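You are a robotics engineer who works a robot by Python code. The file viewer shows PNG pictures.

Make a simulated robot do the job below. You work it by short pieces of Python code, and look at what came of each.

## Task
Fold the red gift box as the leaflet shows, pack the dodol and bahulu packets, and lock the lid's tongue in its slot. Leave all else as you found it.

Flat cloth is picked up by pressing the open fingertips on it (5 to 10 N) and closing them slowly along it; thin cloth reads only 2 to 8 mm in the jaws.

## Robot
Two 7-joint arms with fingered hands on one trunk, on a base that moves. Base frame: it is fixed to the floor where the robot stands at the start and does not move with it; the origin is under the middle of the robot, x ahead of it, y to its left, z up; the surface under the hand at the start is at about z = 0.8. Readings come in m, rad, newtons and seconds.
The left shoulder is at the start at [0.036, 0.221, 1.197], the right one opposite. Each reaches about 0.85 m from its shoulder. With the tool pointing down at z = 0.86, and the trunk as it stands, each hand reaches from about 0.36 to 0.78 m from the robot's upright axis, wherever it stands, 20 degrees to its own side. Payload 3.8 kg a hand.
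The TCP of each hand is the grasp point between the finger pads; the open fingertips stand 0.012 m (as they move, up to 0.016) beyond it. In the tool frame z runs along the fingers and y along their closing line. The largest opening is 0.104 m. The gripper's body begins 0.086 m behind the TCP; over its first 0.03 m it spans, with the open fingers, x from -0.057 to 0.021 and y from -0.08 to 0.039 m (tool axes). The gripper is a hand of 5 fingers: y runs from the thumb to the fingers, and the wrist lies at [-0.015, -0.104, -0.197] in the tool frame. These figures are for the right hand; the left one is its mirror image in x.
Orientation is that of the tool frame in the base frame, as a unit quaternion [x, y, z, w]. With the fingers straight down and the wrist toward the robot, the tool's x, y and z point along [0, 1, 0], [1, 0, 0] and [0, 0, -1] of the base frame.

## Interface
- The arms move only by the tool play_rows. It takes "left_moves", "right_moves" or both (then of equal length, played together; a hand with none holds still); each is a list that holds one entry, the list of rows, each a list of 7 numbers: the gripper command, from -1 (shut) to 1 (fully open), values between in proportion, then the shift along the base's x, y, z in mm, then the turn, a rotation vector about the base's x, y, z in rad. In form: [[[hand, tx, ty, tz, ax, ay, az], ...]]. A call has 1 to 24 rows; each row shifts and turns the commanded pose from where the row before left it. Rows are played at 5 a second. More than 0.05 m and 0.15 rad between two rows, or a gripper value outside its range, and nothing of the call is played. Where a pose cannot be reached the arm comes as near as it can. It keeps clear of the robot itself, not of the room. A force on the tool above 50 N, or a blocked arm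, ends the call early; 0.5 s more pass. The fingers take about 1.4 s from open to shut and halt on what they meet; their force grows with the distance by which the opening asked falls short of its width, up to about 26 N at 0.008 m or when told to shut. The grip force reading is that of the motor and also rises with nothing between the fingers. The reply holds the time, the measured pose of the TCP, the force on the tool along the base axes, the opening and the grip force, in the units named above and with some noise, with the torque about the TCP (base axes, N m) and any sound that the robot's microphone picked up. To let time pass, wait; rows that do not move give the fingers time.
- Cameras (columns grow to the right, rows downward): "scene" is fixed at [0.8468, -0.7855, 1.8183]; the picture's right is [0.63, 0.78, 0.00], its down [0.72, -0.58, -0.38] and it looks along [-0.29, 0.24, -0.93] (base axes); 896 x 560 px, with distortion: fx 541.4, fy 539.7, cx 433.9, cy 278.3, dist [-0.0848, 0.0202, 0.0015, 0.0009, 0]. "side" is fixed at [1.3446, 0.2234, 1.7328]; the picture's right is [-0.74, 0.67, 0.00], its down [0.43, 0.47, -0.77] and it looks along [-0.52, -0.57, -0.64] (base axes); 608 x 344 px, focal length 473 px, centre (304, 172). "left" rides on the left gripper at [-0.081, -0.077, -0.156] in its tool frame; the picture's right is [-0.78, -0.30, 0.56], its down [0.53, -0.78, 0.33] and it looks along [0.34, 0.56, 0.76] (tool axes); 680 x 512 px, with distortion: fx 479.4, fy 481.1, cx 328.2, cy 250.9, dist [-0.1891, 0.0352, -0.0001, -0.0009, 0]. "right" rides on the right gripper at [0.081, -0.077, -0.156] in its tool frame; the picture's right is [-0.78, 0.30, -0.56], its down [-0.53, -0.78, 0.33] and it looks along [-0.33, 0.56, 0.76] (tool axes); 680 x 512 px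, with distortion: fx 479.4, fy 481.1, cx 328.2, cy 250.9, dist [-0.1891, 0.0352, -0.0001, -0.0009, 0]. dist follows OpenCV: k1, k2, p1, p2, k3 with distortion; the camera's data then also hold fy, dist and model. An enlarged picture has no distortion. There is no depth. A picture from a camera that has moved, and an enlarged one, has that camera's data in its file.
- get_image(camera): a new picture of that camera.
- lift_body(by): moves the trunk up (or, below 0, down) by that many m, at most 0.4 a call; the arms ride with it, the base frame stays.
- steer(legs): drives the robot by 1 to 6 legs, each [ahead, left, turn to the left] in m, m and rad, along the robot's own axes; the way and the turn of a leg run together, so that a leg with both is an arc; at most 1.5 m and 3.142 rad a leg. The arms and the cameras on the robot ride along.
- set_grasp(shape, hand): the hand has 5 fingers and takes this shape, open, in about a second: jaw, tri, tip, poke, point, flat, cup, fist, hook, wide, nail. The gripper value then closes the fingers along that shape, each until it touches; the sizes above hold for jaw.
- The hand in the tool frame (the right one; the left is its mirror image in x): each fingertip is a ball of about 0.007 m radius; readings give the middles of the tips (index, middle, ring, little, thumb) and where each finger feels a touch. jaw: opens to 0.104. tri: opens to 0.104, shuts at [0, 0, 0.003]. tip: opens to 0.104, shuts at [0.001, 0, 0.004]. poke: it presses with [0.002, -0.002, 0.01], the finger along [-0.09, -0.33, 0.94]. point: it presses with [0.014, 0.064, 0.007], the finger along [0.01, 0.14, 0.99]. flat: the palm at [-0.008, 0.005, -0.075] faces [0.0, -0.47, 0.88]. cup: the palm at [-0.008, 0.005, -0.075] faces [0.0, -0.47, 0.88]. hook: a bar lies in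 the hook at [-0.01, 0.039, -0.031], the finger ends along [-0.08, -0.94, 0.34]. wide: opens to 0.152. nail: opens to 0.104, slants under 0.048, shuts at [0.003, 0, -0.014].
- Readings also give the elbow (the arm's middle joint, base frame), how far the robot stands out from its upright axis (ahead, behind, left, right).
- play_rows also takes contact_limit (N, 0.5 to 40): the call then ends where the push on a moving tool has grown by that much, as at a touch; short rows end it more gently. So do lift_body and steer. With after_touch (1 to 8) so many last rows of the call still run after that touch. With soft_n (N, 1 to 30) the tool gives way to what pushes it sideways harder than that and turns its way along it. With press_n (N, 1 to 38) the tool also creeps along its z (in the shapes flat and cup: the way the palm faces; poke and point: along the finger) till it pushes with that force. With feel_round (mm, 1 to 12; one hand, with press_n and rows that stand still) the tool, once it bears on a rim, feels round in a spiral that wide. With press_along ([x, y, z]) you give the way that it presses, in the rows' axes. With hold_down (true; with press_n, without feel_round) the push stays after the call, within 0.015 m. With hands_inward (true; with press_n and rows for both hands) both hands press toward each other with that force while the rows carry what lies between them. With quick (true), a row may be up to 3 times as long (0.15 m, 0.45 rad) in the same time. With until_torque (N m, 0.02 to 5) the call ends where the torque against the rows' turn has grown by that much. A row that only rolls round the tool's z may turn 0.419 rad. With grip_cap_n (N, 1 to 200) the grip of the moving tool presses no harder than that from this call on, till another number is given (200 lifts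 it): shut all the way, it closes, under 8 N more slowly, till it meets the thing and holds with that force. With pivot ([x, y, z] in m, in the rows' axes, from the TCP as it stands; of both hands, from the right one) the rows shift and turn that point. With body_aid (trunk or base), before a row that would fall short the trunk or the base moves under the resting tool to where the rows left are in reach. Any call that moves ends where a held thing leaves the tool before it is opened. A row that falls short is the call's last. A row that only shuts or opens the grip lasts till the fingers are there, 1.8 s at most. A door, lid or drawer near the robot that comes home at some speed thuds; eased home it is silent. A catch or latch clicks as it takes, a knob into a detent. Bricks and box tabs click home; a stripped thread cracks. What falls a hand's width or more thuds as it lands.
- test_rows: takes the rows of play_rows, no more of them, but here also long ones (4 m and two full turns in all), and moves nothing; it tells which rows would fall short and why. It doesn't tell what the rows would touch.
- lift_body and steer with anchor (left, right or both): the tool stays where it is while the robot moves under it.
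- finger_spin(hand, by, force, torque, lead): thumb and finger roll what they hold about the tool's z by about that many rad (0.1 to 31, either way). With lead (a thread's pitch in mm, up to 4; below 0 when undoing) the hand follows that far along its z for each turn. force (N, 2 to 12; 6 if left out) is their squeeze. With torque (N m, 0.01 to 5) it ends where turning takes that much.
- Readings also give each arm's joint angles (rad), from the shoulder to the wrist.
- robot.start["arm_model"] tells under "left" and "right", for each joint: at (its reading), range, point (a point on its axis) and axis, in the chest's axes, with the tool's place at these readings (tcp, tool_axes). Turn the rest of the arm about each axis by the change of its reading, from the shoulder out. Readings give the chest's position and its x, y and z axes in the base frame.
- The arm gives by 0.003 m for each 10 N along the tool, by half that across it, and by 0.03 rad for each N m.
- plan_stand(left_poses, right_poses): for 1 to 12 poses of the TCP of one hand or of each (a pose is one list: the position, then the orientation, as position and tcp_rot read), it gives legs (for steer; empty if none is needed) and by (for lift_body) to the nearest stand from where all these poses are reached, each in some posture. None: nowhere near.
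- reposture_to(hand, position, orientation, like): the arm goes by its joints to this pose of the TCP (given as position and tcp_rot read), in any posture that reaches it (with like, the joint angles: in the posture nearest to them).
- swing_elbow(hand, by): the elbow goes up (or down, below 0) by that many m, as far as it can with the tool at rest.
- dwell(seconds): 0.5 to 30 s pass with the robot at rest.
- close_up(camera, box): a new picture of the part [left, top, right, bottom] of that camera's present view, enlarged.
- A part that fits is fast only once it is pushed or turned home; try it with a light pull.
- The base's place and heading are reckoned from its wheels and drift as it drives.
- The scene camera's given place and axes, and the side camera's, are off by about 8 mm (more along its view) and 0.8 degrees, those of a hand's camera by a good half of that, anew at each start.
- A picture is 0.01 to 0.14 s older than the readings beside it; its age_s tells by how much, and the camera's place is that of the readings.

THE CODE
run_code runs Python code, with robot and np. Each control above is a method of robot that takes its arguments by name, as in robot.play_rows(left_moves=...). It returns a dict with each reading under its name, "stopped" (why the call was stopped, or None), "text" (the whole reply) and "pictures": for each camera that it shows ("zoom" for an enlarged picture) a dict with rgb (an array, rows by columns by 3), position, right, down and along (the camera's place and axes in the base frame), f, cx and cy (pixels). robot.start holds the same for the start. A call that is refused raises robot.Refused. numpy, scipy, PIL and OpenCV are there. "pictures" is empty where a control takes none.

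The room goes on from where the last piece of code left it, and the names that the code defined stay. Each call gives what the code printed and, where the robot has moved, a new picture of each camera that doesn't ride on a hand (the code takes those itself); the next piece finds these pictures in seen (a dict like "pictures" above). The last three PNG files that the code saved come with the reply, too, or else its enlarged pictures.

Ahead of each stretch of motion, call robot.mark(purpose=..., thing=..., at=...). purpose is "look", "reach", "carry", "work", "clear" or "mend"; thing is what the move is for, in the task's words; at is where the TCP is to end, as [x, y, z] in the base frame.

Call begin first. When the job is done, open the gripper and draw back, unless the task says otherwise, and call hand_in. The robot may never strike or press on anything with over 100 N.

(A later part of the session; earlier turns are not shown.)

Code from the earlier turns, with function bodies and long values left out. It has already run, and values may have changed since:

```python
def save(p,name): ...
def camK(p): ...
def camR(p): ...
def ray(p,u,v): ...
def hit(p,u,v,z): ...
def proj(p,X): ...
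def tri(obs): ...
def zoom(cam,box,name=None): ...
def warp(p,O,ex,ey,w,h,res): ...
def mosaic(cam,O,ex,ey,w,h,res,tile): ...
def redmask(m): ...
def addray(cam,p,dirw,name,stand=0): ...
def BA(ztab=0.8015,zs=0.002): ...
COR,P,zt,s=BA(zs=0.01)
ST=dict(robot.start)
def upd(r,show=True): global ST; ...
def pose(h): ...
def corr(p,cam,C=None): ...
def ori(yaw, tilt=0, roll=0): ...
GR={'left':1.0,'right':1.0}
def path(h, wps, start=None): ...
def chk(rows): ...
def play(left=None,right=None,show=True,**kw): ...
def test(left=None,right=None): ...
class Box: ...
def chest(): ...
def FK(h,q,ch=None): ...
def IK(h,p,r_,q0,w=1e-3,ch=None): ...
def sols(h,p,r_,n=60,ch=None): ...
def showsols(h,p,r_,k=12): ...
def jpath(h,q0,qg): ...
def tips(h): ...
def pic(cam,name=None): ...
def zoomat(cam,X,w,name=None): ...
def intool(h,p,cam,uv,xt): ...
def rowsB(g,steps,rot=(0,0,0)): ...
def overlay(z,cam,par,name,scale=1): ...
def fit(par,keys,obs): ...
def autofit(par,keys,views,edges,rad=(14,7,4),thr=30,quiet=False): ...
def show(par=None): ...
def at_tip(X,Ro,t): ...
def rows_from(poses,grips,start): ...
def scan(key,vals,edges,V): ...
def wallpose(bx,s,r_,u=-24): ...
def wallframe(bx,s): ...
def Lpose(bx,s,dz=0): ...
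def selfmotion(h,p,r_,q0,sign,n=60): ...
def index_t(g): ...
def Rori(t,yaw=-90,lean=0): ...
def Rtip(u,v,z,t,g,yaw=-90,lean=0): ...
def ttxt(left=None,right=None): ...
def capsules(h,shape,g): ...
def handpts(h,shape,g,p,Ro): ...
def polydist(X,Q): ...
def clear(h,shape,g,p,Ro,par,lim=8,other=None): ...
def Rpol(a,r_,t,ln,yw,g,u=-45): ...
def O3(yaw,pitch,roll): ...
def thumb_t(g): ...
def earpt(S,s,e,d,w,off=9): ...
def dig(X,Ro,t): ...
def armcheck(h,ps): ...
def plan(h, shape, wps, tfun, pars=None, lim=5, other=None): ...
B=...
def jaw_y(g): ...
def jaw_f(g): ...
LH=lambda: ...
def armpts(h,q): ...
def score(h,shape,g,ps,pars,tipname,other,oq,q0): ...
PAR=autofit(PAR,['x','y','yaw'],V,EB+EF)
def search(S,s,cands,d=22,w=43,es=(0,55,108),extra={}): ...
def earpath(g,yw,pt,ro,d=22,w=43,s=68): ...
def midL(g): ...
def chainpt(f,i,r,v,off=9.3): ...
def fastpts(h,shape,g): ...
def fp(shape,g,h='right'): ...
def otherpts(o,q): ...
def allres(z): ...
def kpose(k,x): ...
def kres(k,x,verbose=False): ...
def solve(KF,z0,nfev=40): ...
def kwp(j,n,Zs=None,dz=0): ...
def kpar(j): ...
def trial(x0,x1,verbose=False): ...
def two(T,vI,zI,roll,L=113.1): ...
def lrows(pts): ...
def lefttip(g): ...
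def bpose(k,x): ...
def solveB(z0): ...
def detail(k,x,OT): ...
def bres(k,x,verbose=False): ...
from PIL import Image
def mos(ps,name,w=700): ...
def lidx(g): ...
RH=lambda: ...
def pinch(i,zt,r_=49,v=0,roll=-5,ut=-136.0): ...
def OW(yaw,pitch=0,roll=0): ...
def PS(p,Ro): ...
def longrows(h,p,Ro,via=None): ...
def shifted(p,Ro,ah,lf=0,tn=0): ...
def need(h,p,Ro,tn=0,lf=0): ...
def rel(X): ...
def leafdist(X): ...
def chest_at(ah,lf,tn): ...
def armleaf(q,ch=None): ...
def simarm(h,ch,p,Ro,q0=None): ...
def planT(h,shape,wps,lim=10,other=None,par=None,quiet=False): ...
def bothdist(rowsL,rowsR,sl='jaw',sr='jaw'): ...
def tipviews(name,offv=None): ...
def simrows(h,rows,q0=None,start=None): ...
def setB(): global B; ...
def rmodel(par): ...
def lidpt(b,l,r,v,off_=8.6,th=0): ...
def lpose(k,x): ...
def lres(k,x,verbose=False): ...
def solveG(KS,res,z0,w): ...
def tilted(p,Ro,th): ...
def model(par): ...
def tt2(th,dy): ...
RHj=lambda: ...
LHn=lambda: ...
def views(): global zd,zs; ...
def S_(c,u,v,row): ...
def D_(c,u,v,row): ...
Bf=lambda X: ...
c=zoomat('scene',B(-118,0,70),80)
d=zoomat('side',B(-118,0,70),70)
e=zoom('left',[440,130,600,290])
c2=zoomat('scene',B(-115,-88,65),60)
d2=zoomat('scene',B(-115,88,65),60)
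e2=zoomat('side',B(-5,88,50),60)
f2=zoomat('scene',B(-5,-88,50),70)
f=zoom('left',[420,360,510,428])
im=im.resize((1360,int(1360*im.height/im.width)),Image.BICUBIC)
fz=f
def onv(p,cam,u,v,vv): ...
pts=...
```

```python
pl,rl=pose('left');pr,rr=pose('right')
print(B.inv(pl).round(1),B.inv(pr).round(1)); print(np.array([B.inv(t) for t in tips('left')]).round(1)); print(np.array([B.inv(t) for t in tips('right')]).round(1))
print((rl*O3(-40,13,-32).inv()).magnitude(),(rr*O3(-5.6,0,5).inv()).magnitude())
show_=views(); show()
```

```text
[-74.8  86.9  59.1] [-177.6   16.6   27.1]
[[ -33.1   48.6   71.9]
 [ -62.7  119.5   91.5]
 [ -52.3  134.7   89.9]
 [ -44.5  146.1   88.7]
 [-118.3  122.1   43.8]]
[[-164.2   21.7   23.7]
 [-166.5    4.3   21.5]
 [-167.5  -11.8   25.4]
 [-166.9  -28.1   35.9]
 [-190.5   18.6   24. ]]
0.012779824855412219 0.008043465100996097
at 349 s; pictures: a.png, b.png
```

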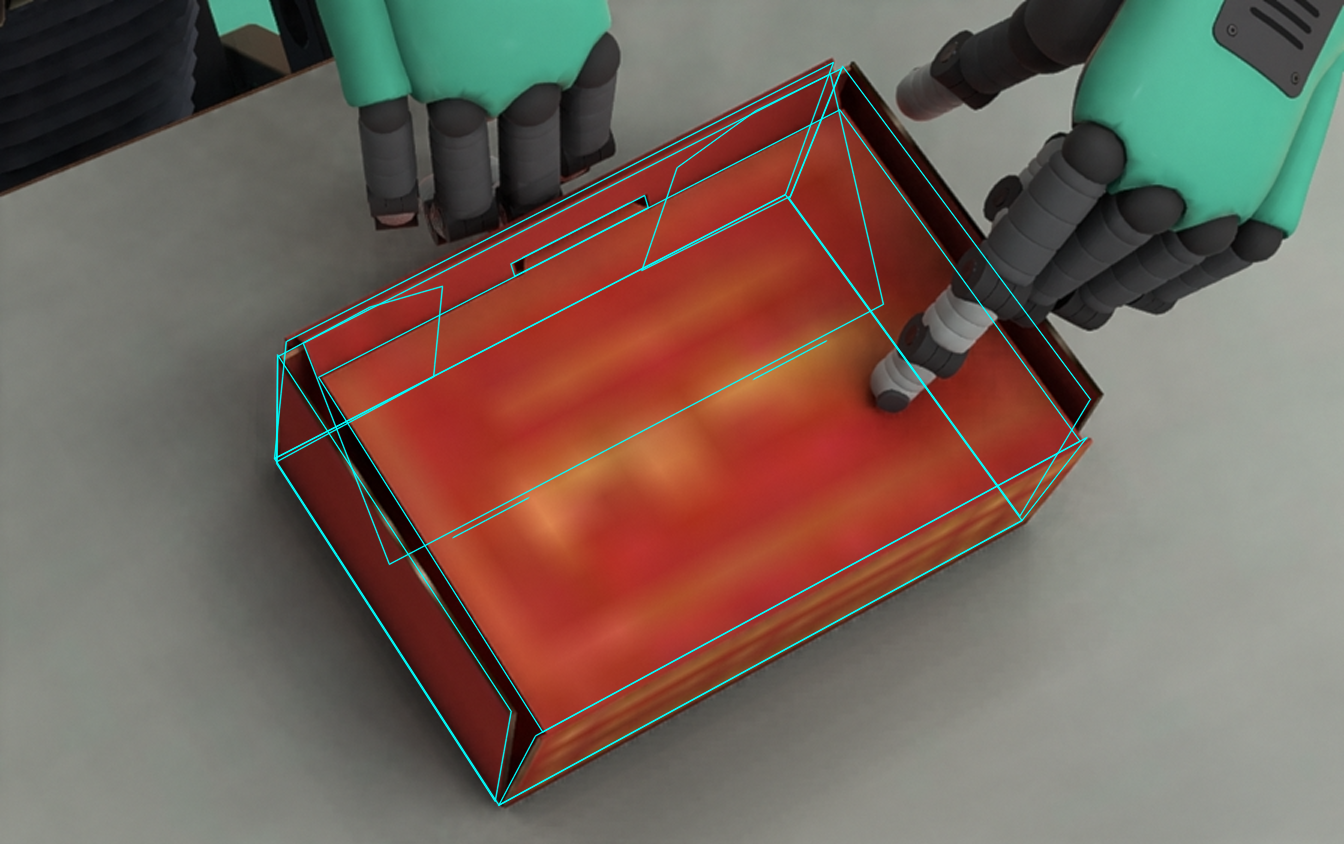

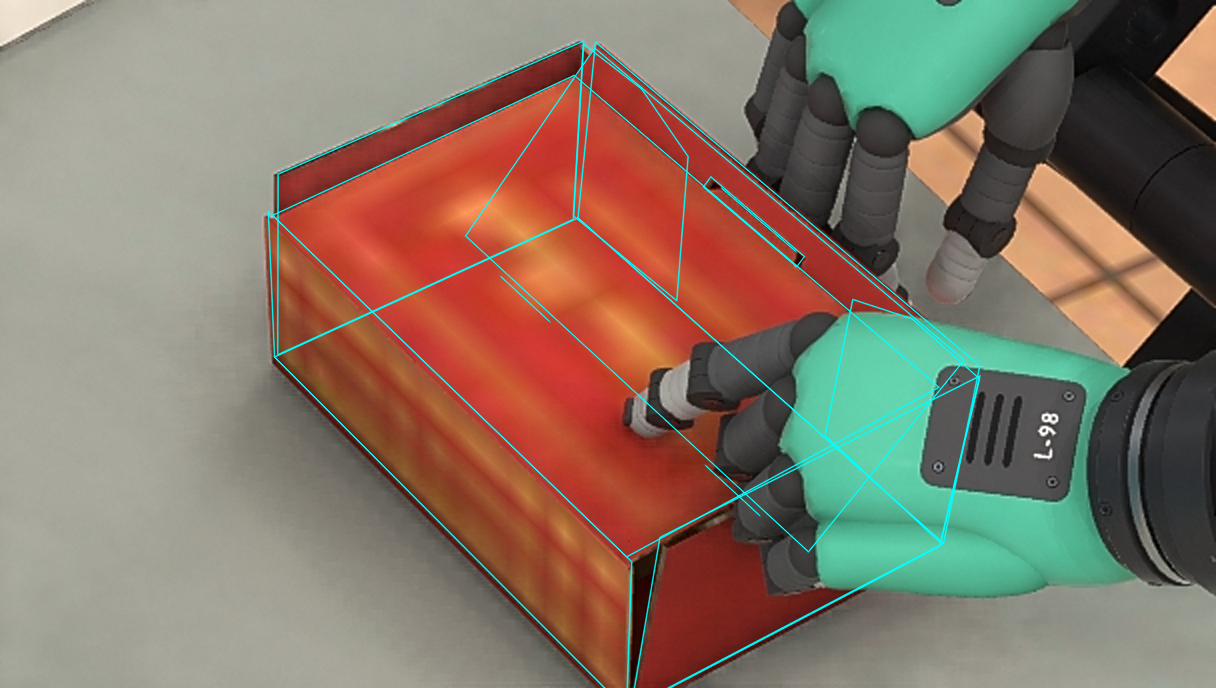

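```python
for g in (1,0,-0.8):
    print(g)
    for n,a,b,r_ in capsules('right','jaw',g): print('  ',n,np.round(a,0),np.round(b,0),r_)
PAR['sL']=86.5
for yaw in (0,):
  for v0 in (0,-10,-20):
    for pit in (0,-4,-8):
        Ro=O3(yaw,pit,0); print(v0,pit,armcheck('right',[(B(-120,10,95),Ro),(B(-60,v0,95),Ro),(B(-60,v0,55),Ro)]))
```

```text
1
   idx0 [ 6. 59.  4.] [  7.  57. -12.] 7.5
   idx1 [  7.  57. -12.] [  8.  51. -34.] 8.5
   idx2 [  8.  51. -34.] [ 10.  27. -76.] 9.5
   mid0 [-11.  59.   4.] [-11.  63. -11.] 7.5
   mid1 [-11.  63. -11.] [-10.  61. -31.] 8.5
   mid2 [-10.  61. -31.] [ -9.  29. -78.] 9.5
   ring0 [-28.  60.   0.] [-27.  60. -15.] 7.5
   ring1 [-27.  60. -15.] [-27.  55. -37.] 8.5
   ring2 [-27.  55. -37.] [-27.  27. -82.] 9.5
   lit0 [-42.  59. -19.] [-43.  56. -32.] 7
   lit1 [-43.  56. -32.] [-43.  49. -48.] 8
   lit2 [-43.  49. -48.] [-44.  21. -88.] 8.5
   thb0 [  0. -60.   2.] [  0. -60. -21.] 8
   thb1 [  0. -60. -21.] [  0. -48. -53.] 10
   thb2 [  0. -48. -53.] [   0.  -28. -100.] 16
   palm [  8.  24. -82.] [  -1.  -40. -130.] 13
   palm [-12.  25. -85.] [ -13.  -40. -130.] 13
   palm [-30.  22. -88.] [ -24.  -40. -130.] 13
   palm [-44.  17. -93.] [ -32.  -40. -130.] 13
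   wrist [ -15.  -55. -135.] [ -15. -104. -197.] 36
   cam [  81.  -77. -156.] [  86.  -85. -167.] 22
   cam [  81.  -77. -156.] [   0.  -70. -152.] 8
0
   idx0 [ 6. 33.  4.] [  7.  34. -12.] 7.5
   idx1 [  7.  34. -12.] [  8.  36. -34.] 8.5
   idx2 [  8.  36. -34.] [ 10.  27. -76.] 9.5
   mid0 [-11.  33.   4.] [-11.  39. -11.] 7.5
   mid1 [-11.  39. -11.] [-10.  46. -31.] 8.5
   mid2 [-10.  46. -31.] [ -9.  29. -78.] 9.5
   ring0 [-28.  34.   0.] [-27.  37. -15.] 7.5
   ring1 [-27.  37. -15.] [-27.  40. -37.] 8.5
   ring2 [-27.  40. -37.] [-27.  27. -82.] 9.5
   lit0 [-42.  33. -16.] [-43.  34. -30.] 7
   lit1 [-43.  34. -30.] [-43.  32. -48.] 8
   lit2 [-43.  32. -48.] [-44.  21. -88.] 8.5
   thb0 [  0. -34.   2.] [  0. -38. -21.] 8
   thb1 [  0. -38. -21.] [  0. -40. -53.] 10
   thb2 [  0. -40. -53.] [   0.  -28. -100.] 16
   palm [  8.  24. -82.] [  -1.  -40. -130.] 13
   palm [-12.  25. -85.] [ -13.  -40. -130.] 13
   palm [-30.  22. -88.] [ -24.  -40. -130.] 13
   palm [-44.  17. -93.] [ -32.  -40. -130.] 13
   wrist [ -15.  -55. -135.] [ -15. -104. -197.] 36
   cam [  81.  -77. -156.] [  86.  -85. -167.] 22
   cam [  81.  -77. -156.] [   0.  -70. -152.] 8
-0.8
   idx0 [ 6. 12.  4.] [  7.  16. -12.] 7.5
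   idx1 [  7.  16. -12.] [  8.  23. -34.] 8.5
   idx2 [  8.  23. -34.] [ 10.  27. -76.] 9.5
   mid0 [-11.  12.   4.] [-11.  20. -11.] 7.5
   mid1 [-11.  20. -11.] [-10.  34. -31.] 8.5
   mid2 [-10.  34. -31.] [ -9.  29. -78.] 9.5
   ring0 [-28.  13.   0.] [-27.  19. -15.] 7.5
   ring1 [-27.  19. -15.] [-27.  28. -37.] 8.5
   ring2 [-27.  28. -37.] [-27.  27. -82.] 9.5
   lit0 [-42.  12. -13.] [-43.  16. -28.] 7
   lit1 [-43.  16. -28.] [-43.  19. -48.] 8
   lit2 [-43.  19. -48.] [-44.  21. -88.] 8.5
   thb0 [  0. -13.   2.] [  0. -21. -21.] 8
   thb1 [  0. -21. -21.] [  0. -34. -53.] 10
   thb2 [  0. -34. -53.] [   0.  -28. -100.] 16
   palm [  8.  24. -82.] [  -1.  -40. -130.] 13
   palm [-12.  25. -85.] [ -13.  -40. -130.] 13
   palm [-30.  22. -88.] [ -24.  -40. -130.] 13
   palm [-44.  17. -93.] [ -32.  -40. -130.] 13
   wrist [ -15.  -55. -135.] [ -15. -104. -197.] 36
   cam [  81.  -77. -156.] [  86.  -85. -167.] 22
   cam [  81.  -77. -156.] [   0.  -70. -152.] 8
0 0 ([(0.23, np.float64(0.0)), (0.37, np.float64(0.0)), (0.43, np.float64(0.0))], array([ 1.23,  0.52, -1.63,  2.09,  0.46, -1.51,  1.57]))
0 -4 ([(0.26, np.float64(0.0)), (0.41, np.float64(0.0)), (0.46, np.float64(0.0))], array([ 1.23,  0.51, -1.59,  2.05,  0.55, -1.51,  1.53]))
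0 -8 ([(0.29, np.float64(0.0)), (0.43, np.float64(0.0)), (0.5, np.float64(0.0))], array([ 1.22,  0.5 , -1.56,  2.02,  0.64, -1.5 ,  1.48]))
-10 0 ([(0.23, np.float64(0.0)), (0.35, np.float64(0.0)), (0.41, np.float64(0.0))], array([ 1.23,  0.55, -1.63,  2.11,  0.46, -1.5 ,  1.57]))
-10 -4 ([(0.26, np.float64(0.0)), (0.39, np.float64(0.0)), (0.44, np.float64(0.0))], array([ 1.23,  0.55, -1.59,  2.07,  0.55, -1.49,  1.52]))
-10 -8 ([(0.29, np.float64(0.0)), (0.43, np.float64(0.0)), (0.48, np.float64(0.0))], array([ 1.22,  0.54, -1.56,  2.04,  0.64, -1.49,  1.47]))
-20 0 ([(0.23, np.float64(0.0)), (0.33, np.float64(0.0)), (0.39, np.float64(0.0))], array([ 1.23,  0.59, -1.63,  2.13,  0.46, -1.49,  1.56]))
-20 -4 ([(0.26, np.float64(0.0)), (0.37, np.float64(0.0)), (0.42, np.float64(0.0))], array([ 1.22,  0.58, -1.59,  2.09,  0.55, -1.48,  1.51]))
-20 -8 ([(0.29, np.float64(0.0)), (0.41, np.float64(0.0)), (0.46, np.float64(0.0))], array([ 1.22,  0.57, -1.56,  2.06,  0.64, -1.48,  1.46]))
at 349 s; pictures: none, as the robot has not moved
```

```python
Rw=O3(0,-4,0)
rowsR=planT('right','jaw',[(B(-183,14,62),O3(-4,0,4),-0.8,2),(B(-170,8,100),O3(-2,-2,2),-0.7,3),(B(-110,-4,106),Rw,0.3,3),(B(-60,-12,100),Rw,1,3)],lim=6,other=LHn())
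rowsL=rowsB(1,[(0,0,1.0),(0,0,1.0)])+[[1,0,0,0,0,0,0]]*(len(rowsR)-2)
print(bothdist(rowsL,rowsR,'nail','jaw'))
```

```text
right (11, np.float64(23.8), np.float64(0.021)) every row is in reach
[85, 88, 87, 87, 85, 79, 70, 50, 42, 43, 50]
at 351 s; pictures: scene, side
```

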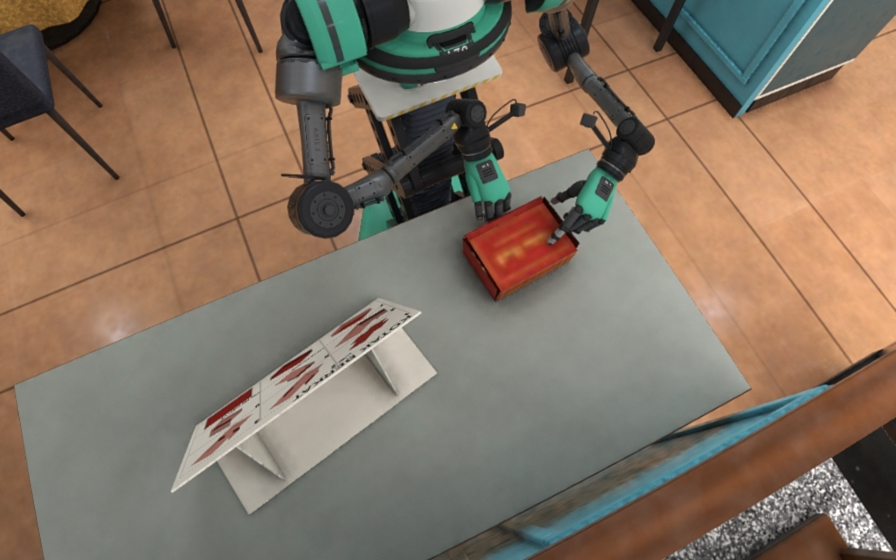

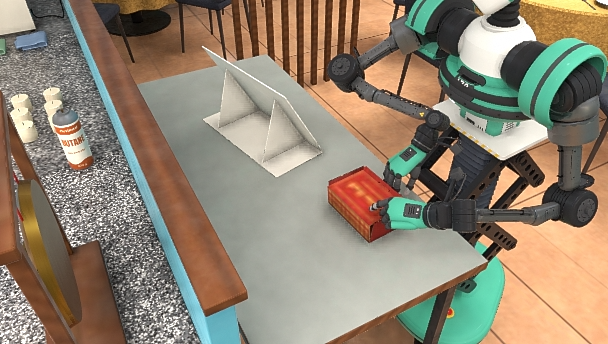

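```python
robot.mark(purpose='mend',thing='red gift box (inner front panel)',at=[float(a) for a in B(-60,-12,55)])
r=play(left=rowsL,right=rowsR)
r=upd(robot.set_grasp(shape='wide',hand='right'));GR['right']=1
print(ST['right_fingertips']); print(np.array([B.inv(t) for t in tips('right')]).round(1)); print(np.array([B.inv(t) for t in tips('left')]).round(1)[0])
c=zoomat('scene',B(-70,0,80),200); d=zoomat('side',B(-70,0,90),160)
mos([c,d,pic('left'),pic('right')],'a.png',w=800)
```

```text
t 354.6 stopped None
  left [0.5878, -0.267, 0.8639] F [2.0, -1.6, 6.2] T [-0.29, -0.16, -0.04] gap 0.0912 gf 0.2 q [-0.052, 0.37, -0.023, 2.061, 1.216, -1.257, -0.319] elb [0.289, 0.0364, 0.9216]
  right [0.5844, -0.3674, 0.8991] F [-0.1, 0.1, 0.0] T [0.02, 0.02, -0.02] gap 0.0983 gf 0.0 q [1.271, 0.559, -1.511, 2.135, 0.635, -1.569, 1.485] elb [0.3852, -0.6807, 1.0991]
  > left_touch: [[0.0028, 0.0539, 0.0078], -, -, -, -]
  > left joints allow a turn about the tool's z of: [2.967, -1.571]
  > right joints allow a turn about the tool's z of: [1.571, -4.189]
t 355.6 stopped None
  left [0.5878, -0.267, 0.8639] F [0.9, -1.7, 6.8] T [-0.24, -0.21, 0.01] gap 0.0912 gf 0.2 q [-0.052, 0.37, -0.023, 2.061, 1.216, -1.257, -0.319] elb [0.2903, 0.0336, 0.9188]
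  right [0.5844, -0.3674, 0.899] F [-0.1, 0.8, 0.0] T [0.01, 0.0, 0.01] gap 0.1489 gf 0.1 q [1.271, 0.56, -1.511, 2.135, 0.635, -1.569, 1.485] elb [0.3852, -0.6807, 1.0991]
  > left_touch: [[0.0036, 0.054, 0.0083], -, -, -, -]
[[0.0057, 0.0822, -0.0138], [-0.0115, 0.0827, -0.0119], [-0.0274, 0.0801, -0.0134], [-0.0436, 0.0724, -0.0317], [0.0004, -0.0822, -0.0141]]
[[  24.    -5.3  105.5]
 [  24.4  -22.5  103.5]
 [  22.   -38.4  105.2]
 [  15.6  -54.7  123.9]
 [-139.9  -11.   117.3]]
[-34.8  53.6  71.6]
at 356 s; pictures: scene, side, a.png
```

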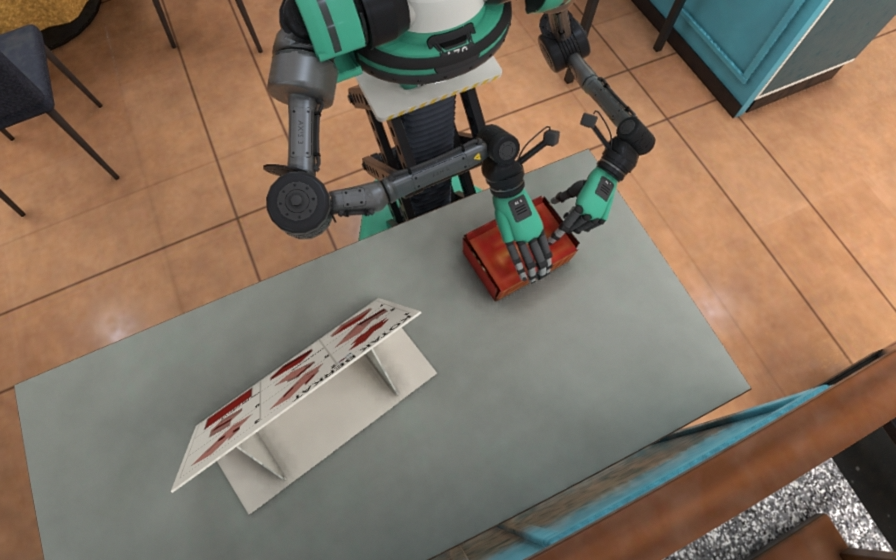

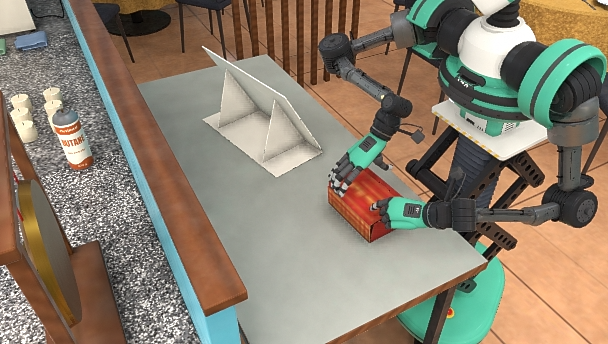

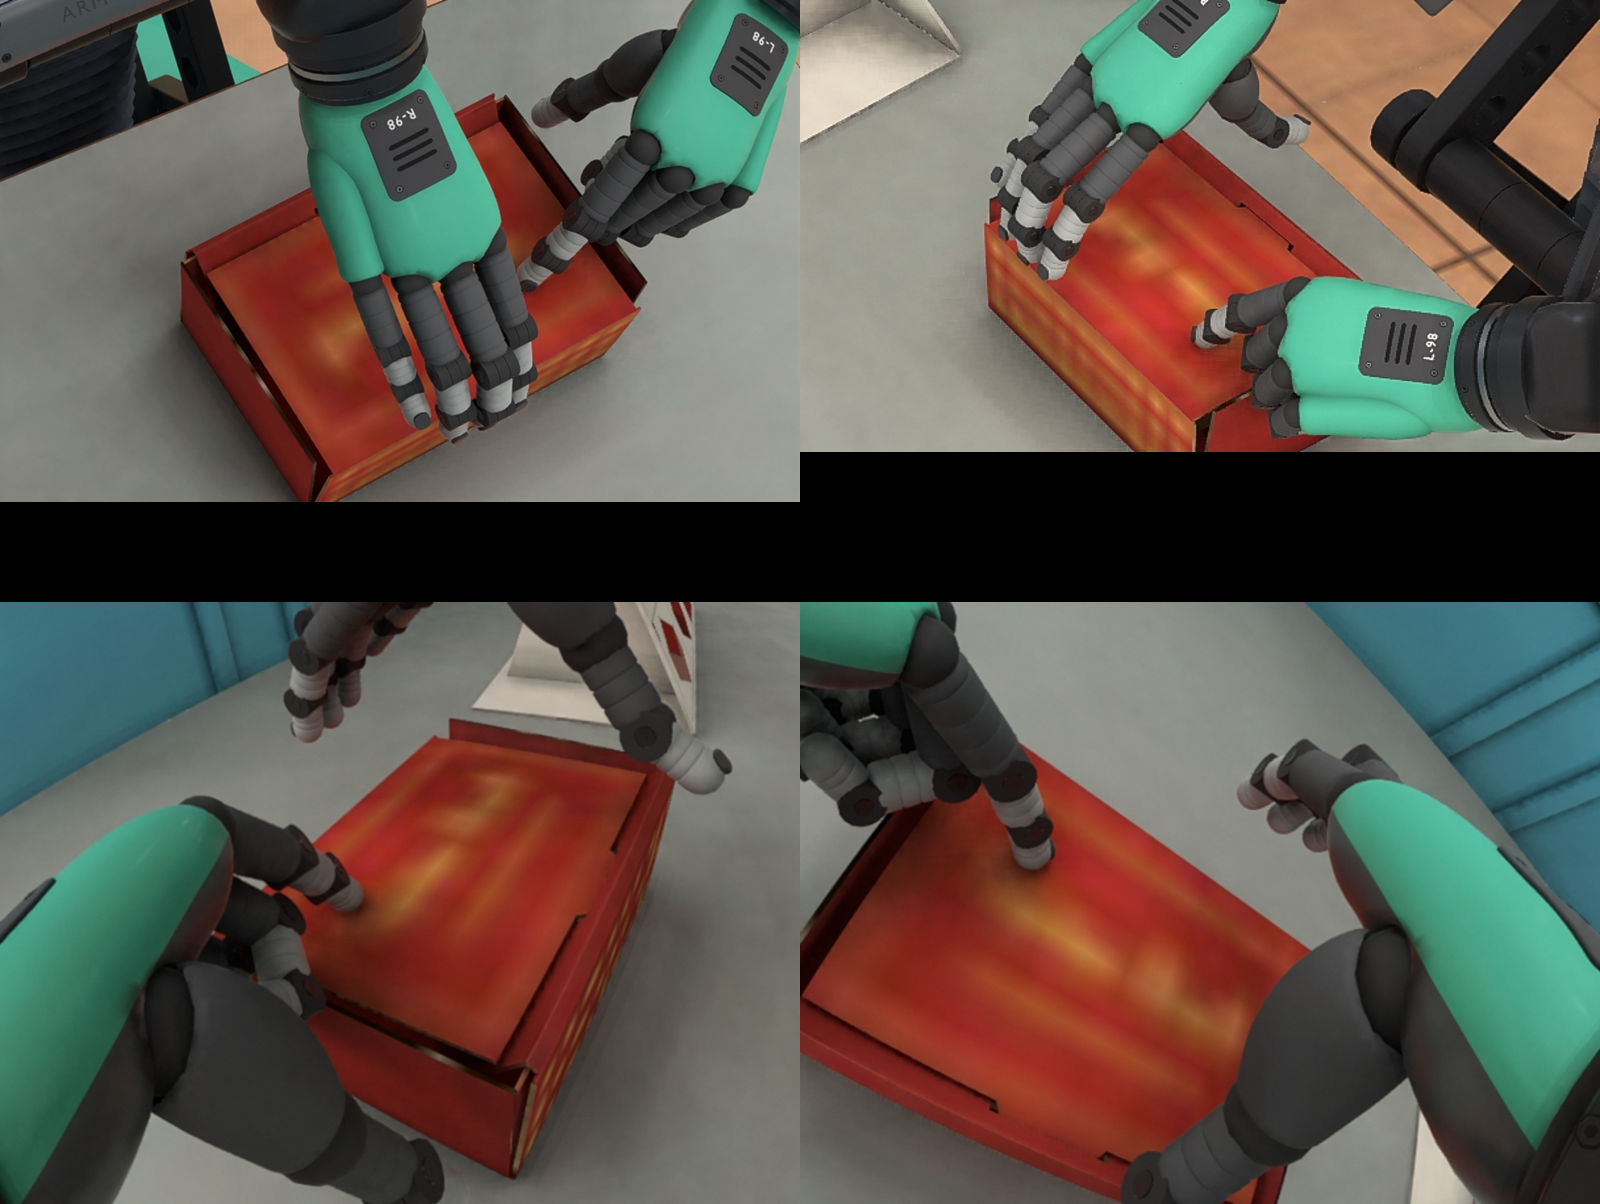

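```python
l=pic('left')
for k,(u,v) in {'tip':(700,168),'IP':(645,135),'MCP':(585,35),'idx tip':(306,126),'idx dip':(303,98),'idx pip':(304,52)}.items():
    print(k,onv(l,'left',u*0.85,v*0.85,-11 if 'idx' not in k else -5.3))
q=corr(l,'left'); print(proj(q,tips('right'))/0.85)
z=zoom('left',[440,0,680,240]); save(z,'a.png')
```

```text
tip [-143.9  -11.   115.4]
IP [-123.6  -11.   122.9]
MCP [-100.   -11.   154.1]
idx tip [ 28.7  -5.3 101.5]
idx dip [ 26.6  -5.3 116.2]
idx pip [ 19.9  -5.3 138.7]
[[311.59389837 119.64952753]
 [333.90132189 108.35060189]
 [356.32256693  93.12773663]
 [379.87914936  47.2460495 ]
 [689.61913775 160.21451745]]
at 358 s; pictures: a.png
```

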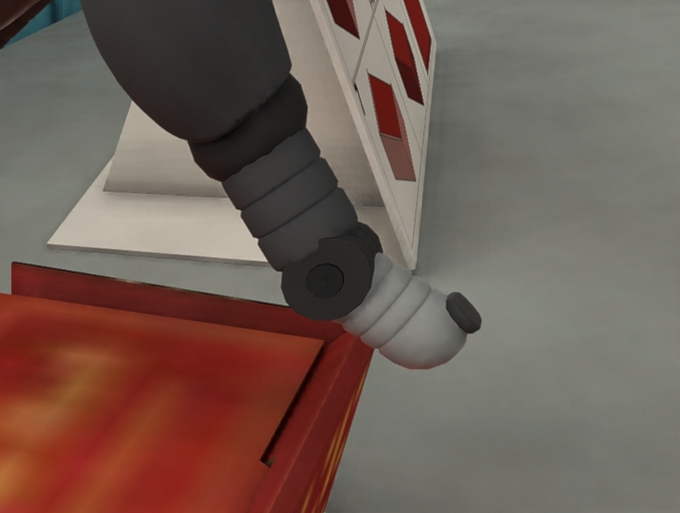

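```python
_caps0=capsules
def capsules(h,shape,g):
    if shape!='wide': return _caps0(h,shape,g)
    y=float(np.interp(g,[-1,1],[7,82.5]));C=_caps0(h,'jaw',min(1,float(np.interp(y,[7,59],[-1,1]))))
    if y<=59: return C
    k=(y-59)/23.5;out=[]
    W={'idx':[(5.7,82.2,-13.8),(7,79,-28),(8,70,-50),(10,27,-76)],'mid':[(-11.5,82.7,-11.9),(-11,84,-27),(-10,76,-47),(-9,29,-78)],'ring':[(-27.4,80,-13.4),(-27,79,-28),(-27,69,-50),(-27,27,-82)],'lit':[(-43.6,72.4,-31.7),(-43,68,-44),(-43,58,-58),(-44,21,-88)],'thb':[(0,-82.2,-14.1),(0,-64,-28),(0,-44,-56),(0,-28,-100)]}
    for n,a,b,r_ in C:
        if n[:-1] in W:
            j=int(n[-1]);m=np.array([-1,1,1]) if h=='left' else 1
            a=a*(1-k)+np.array(W[n[:-1]][j])*m*k;b=b*(1-k)+np.array(W[n[:-1]][j+1])*m*k
        out.append((n,a,b,r_))
    return out
Rw=O3(0,-7,0);PW=B(-66,-12,57.5)
print(clear('right','wide',1,PW,Rw,PAR,9))
TN=np.array([0,0.058,0.002])
def camview(h,p,Ro,X,shape,g):
    s=-1 if h=='left' else 1
    c=p+Ro.apply([s*0.081,-0.077,-0.156]);rt=Ro.apply([-0.78,s*0.30,-s*0.56]);dn=Ro.apply([-s*0.53,-0.78,0.33]);al=Ro.apply([-s*0.33,0.56,0.76])
    d=X-c;uv=np.array([328+479*d@rt/(d@al),251+481*d@dn/(d@al)])
    Y,rs,ns=handpts(h,shape,g,p,Ro);t=np.clip((Y-c)@d/(d@d),0,1);dist=np.linalg.norm(Y-(c+t[:,None]*d),axis=1)*1000-rs;m=(ns!='cam')&(ns!='wrist')
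    return uv.round(0),round(float(dist[m].min()),0),ns[m][dist[m].argmin()],B.inv(c).round(0)
for o in [(-40,13,-32),(-40,8,-25),(-55,8,-20),(-65,5,-15),(-30,10,-28),(-20,5,-30),(-50,0,-25),(-75,0,-10)]:
  for X in [(-104,60,74)]:
    Ro=O3(*o);p=at_tip(B(*X),Ro,TN)
    print(o,X,'|',clear('left','nail',1,p,Ro,PAR,7,('right','wide',0.8,PW,Rw)),'|',camview('left',p,Ro,B(-124,88,78),'nail',1),armcheck('left',[(p,Ro)])[0])
print(camview('right',PW,Rw,B(-122,18,72),'wide',0.8),camview('right',PW,Rw,B(-122,88,78),'wide',0.8))
```

```text
thb0-front:5 thb1-front:6 thb0-inner:6 thb1-inner:5 idx0-back:3 idx1-back:5 lit0-back:7 mid0-back:5 mid1-back:8 ring0-back:2 ring1-back:5 idx0-lid:3 idx1-lid:5 lit0-lid:7 mid0-lid:6 mid1-lid:8 ring0-lid:2 ring1-lid:5
(-40, 13, -32) (-104, 60, 74) | idx0-inner:3 idx0-lid:-5 | (array([292., 277.]), 8.0, np.str_('mid1'), array([-226.,  182.,  216.])) [(0.23, np.float64(0.0))]
(-40, 8, -25) (-104, 60, 74) | idx0-inner:3 idx0-lid:-5 | (array([291., 284.]), 7.0, np.str_('mid1'), array([-230.,  157.,  231.])) [(0.14, np.float64(0.0))]
(-55, 8, -20) (-104, 60, 74) | idx0-inner:3 idx0-lid:-5 | (array([311., 279.]), 14.0, np.str_('mid1'), array([-213.,  177.,  230.])) [(0.24, np.float64(0.0))]
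(-65, 5, -15) (-104, 60, 74) | idx0-inner:3 idx0-lid:-5 | (array([323., 275.]), 19.0, np.str_('mid1'), array([-201.,  180.,  235.])) [(0.29, np.float64(0.0))]
(-30, 10, -28) (-104, 60, 74) | idx0-inner:3 idx0-lid:-5 | (array([277., 282.]), 2.0, np.str_('mid1'), array([-245.,  144.,  225.])) [(0.07, np.float64(0.0))]
(-20, 5, -30) (-104, 60, 74) | idx0-inner:3 idx0-lid:-5 | (array([266., 284.]), -2.0, np.str_('mid1'), array([-242.,  120.,  239.])) [(0.0, np.float64(0.0))]
(-50, 0, -25) (-104, 60, 74) | idx0-inner:3 idx0-lid:-5 | (array([308., 288.]), 12.0, np.str_('mid1'), array([-196.,  159.,  251.])) [(0.24, np.float64(0.0))]
(-75, 0, -10) (-104, 60, 74) | idx0-inner:3 idx0-lid:-5 | (array([336., 269.]), 24.0, np.str_('mid1'), array([-189.,  177.,  244.])) [(0.33, np.float64(0.0))]
(array([200., 459.]), 25.0, np.str_('thb1'), array([-123.,   69.,  222.])) (array([-50., 346.]), 79.0, np.str_('palm'), array([-123.,   69.,  222.]))
at 358 s; pictures: none, as the robot has not moved
```

```python
Rw=O3(0,-8,0);RL=O3(-55,5,-16)
rowsL=planT('left','nail',[(at_tip(B(-36,52,86),O3(-41,12,-31),TN),O3(-41,12,-31),1,2),(at_tip(B(-80,57,90),O3(-51,7,-21),TN),O3(-51,7,-21),1,3),(at_tip(B(-103,60,83),RL,TN),RL,1,3)],lim=3)
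rowsR=planT('right','wide',[(B(-65,-12,76),Rw,1,8)],lim=5)
print(bothdist(rowsL,rowsR,'nail','wide'))
robot.mark(purpose='mend',thing='red gift box (inner front panel)',at=[float(a) for a in B(-65,-12,55)])
r=play(left=rowsL,right=rowsR,show=False); print(r['stopped'],r['left_contact_force'],r['right_contact_force'])
r=play(right=path('right',[(B(-65,-12,55),Rw,1,5)]),contact_limit=3)
print(np.array([B.inv(t) for t in tips('right')]).round(1)); print(np.array([B.inv(t) for t in tips('left')]).round(1)[0])
c=zoomat('scene',B(-70,0,80),200); d=zoomat('side',B(-70,0,90),160)
mos([c,d,pic('left'),pic('right')],'a.png',w=800)
```

```text
left (8, np.float64(16.2), np.float64(0.081)) every row is in reach
right (8, np.float64(2.8), np.float64(0.009)) every row is in reach
[65, 62, 60, 64, 58, 53, 51, 49]
None [0.0, -0.3, -0.4] [0.8, 0.3, -0.1]
t 364.0 stopped None
  left [0.5268, -0.2375, 0.8794] F [0.3, -0.3, -0.3] T [-0.02, -0.03, -0.02] gap 0.0991 gf 0.1 q [-0.117, 0.534, -0.068, 2.342, 1.07, -1.415, -0.288] elb [0.2868, 0.0777, 0.9446]
  right [0.5776, -0.3667, 0.8573] F [-0.1, 0.3, 0.0] T [-0.03, -0.02, 0.04] gap 0.1514 gf 0.2 q [1.204, 0.546, -1.541, 2.061, 0.623, -1.508, 1.464] elb [0.3854, -0.6783, 1.0817]
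  > right joints allow a turn about the tool's z of: [1.745, -4.014]
[[  17.5   -5.5   58.2]
 [  18.3  -22.5   56.6]
 [  19.8  -38.8   61.1]
 [  17.4  -56.5   82.8]
 [-147.9  -12.5   82.8]]
[-104.1   60.    80.7]
at 364 s; pictures: scene, side, a.png
```

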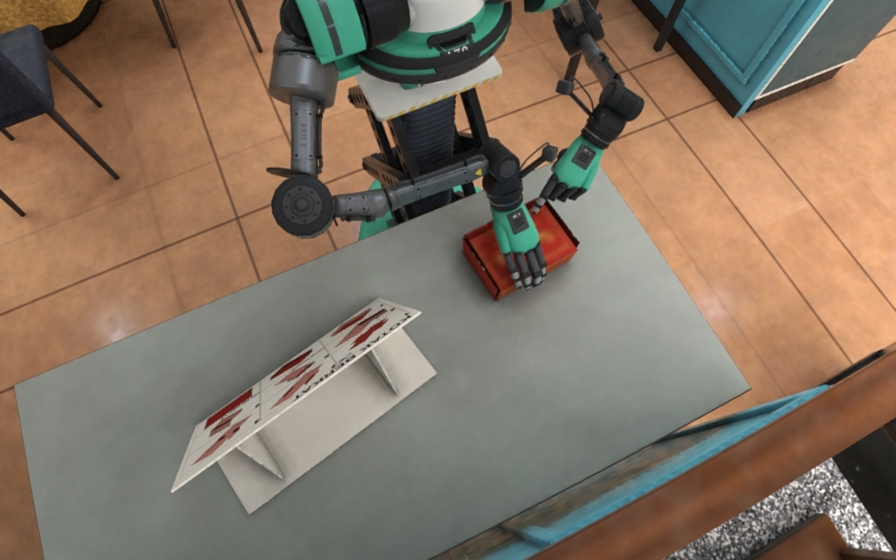

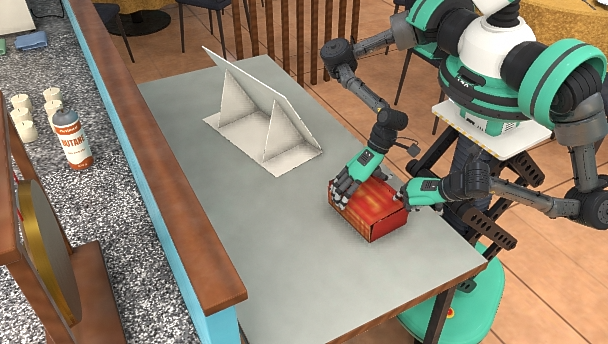

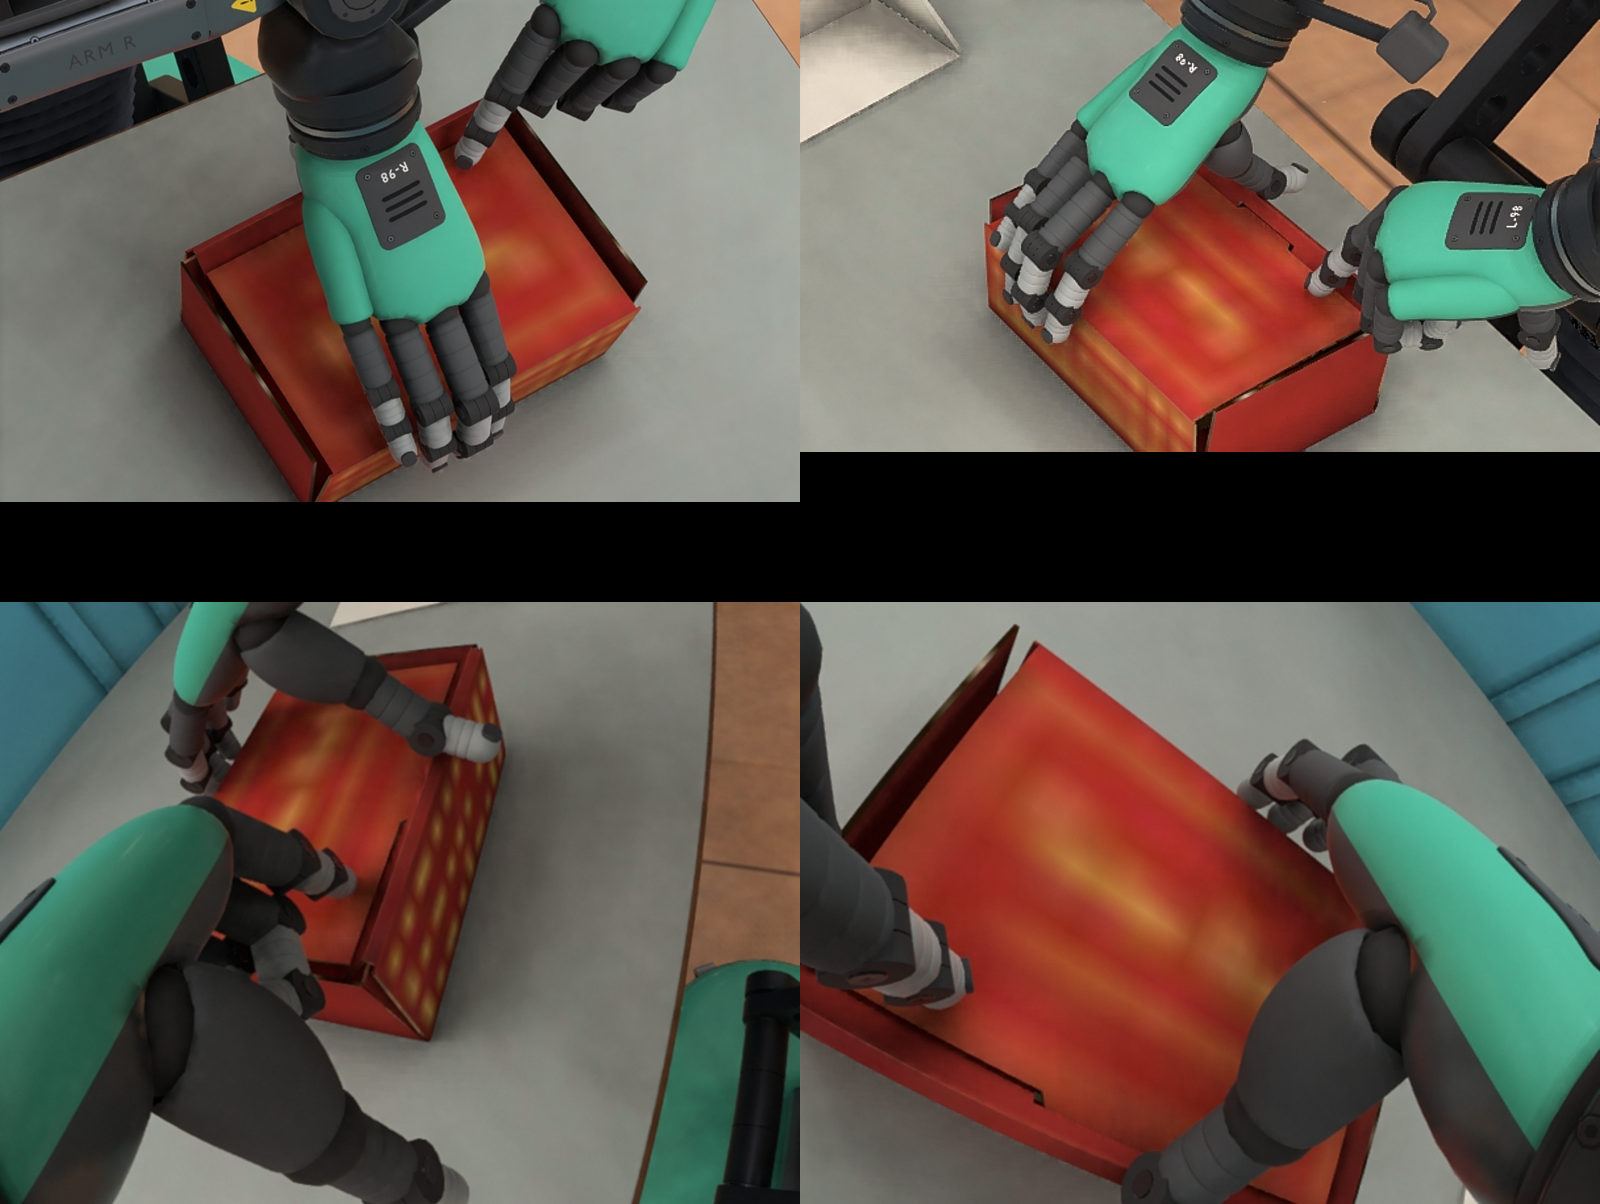

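```python
def look(name='a.png'):
    global Lp,LZ1,LZ2,RZ,DZ
    Lp=pic('left');q=corr(Lp,'left')
    def zz(cam,p,X,w):
        u,v=proj(corr(p,cam),X)[0];h=w*512/680;u=min(max(u,w/2),680-w/2);v=min(max(v,h/2),512-h/2);return zoom(cam,[u-w/2,v-h/2,u+w/2,v+h/2])
    LZ1=zz('left',Lp,B(-122,90,72),90);LZ2=zz('left',Lp,B(-128,-5,78),170)
    RZ=zz('right',pic('right'),B(-120,20,70),200);DZ=zoomat('side',B(-65,10,60),130)
    mos([LZ1,LZ2,RZ,DZ],name,w=800)
look('b.png')
robot.mark(purpose='work',thing='red gift box (inner front panel)',at=[float(a) for a in pose('right')[0]])
r=play(right=[[0.85,0,0,0,0,0,0],[0.72,0,0,0,0,0,0],[0.6,0,0,0,0,0,0],[0.6,0,0,0,0,0,0]],grip_cap_n=5)
print(np.array([B.inv(t) for t in tips('right')]).round(1))
look()
```

```text
t 365.7 stopped None
  left [0.5268, -0.2375, 0.8794] F [-0.4, 1.0, -1.3] T [-0.01, 0.0, 0.03] gap 0.0991 gf 0.1 q [-0.117, 0.534, -0.068, 2.342, 1.07, -1.414, -0.288] elb [0.2868, 0.0777, 0.9446]
  right [0.5788, -0.3671, 0.8587] F [1.1, -0.1, 1.8] T [0.0, -0.04, 0.01] gap 0.1427 gf 4.5 q [1.204, 0.548, -1.541, 2.061, 0.625, -1.508, 1.464] elb [0.3854, -0.6783, 1.0817]
  > left_mean force: [0.19, -0.21, -0.02]
  > right_mean force: [0.82, -0.05, 0.57]
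  > right_touch: [[0.0061, 0.0679, -0.018], -, [-0.0288, 0.0684, -0.0136], -, [-0.0014, -0.0651, -0.0128]]
  > right joints allow a turn about the tool's z of: [1.745, -4.014]
[[  11.6   -6.    55.5]
 [  12.   -22.4   54.5]
 [  11.1  -38.7   56.5]
 [   8.2  -53.1   75.9]
 [-139.3  -12.5   77.5]]
at 366 s; pictures: scene, side, b.png, a.png
```

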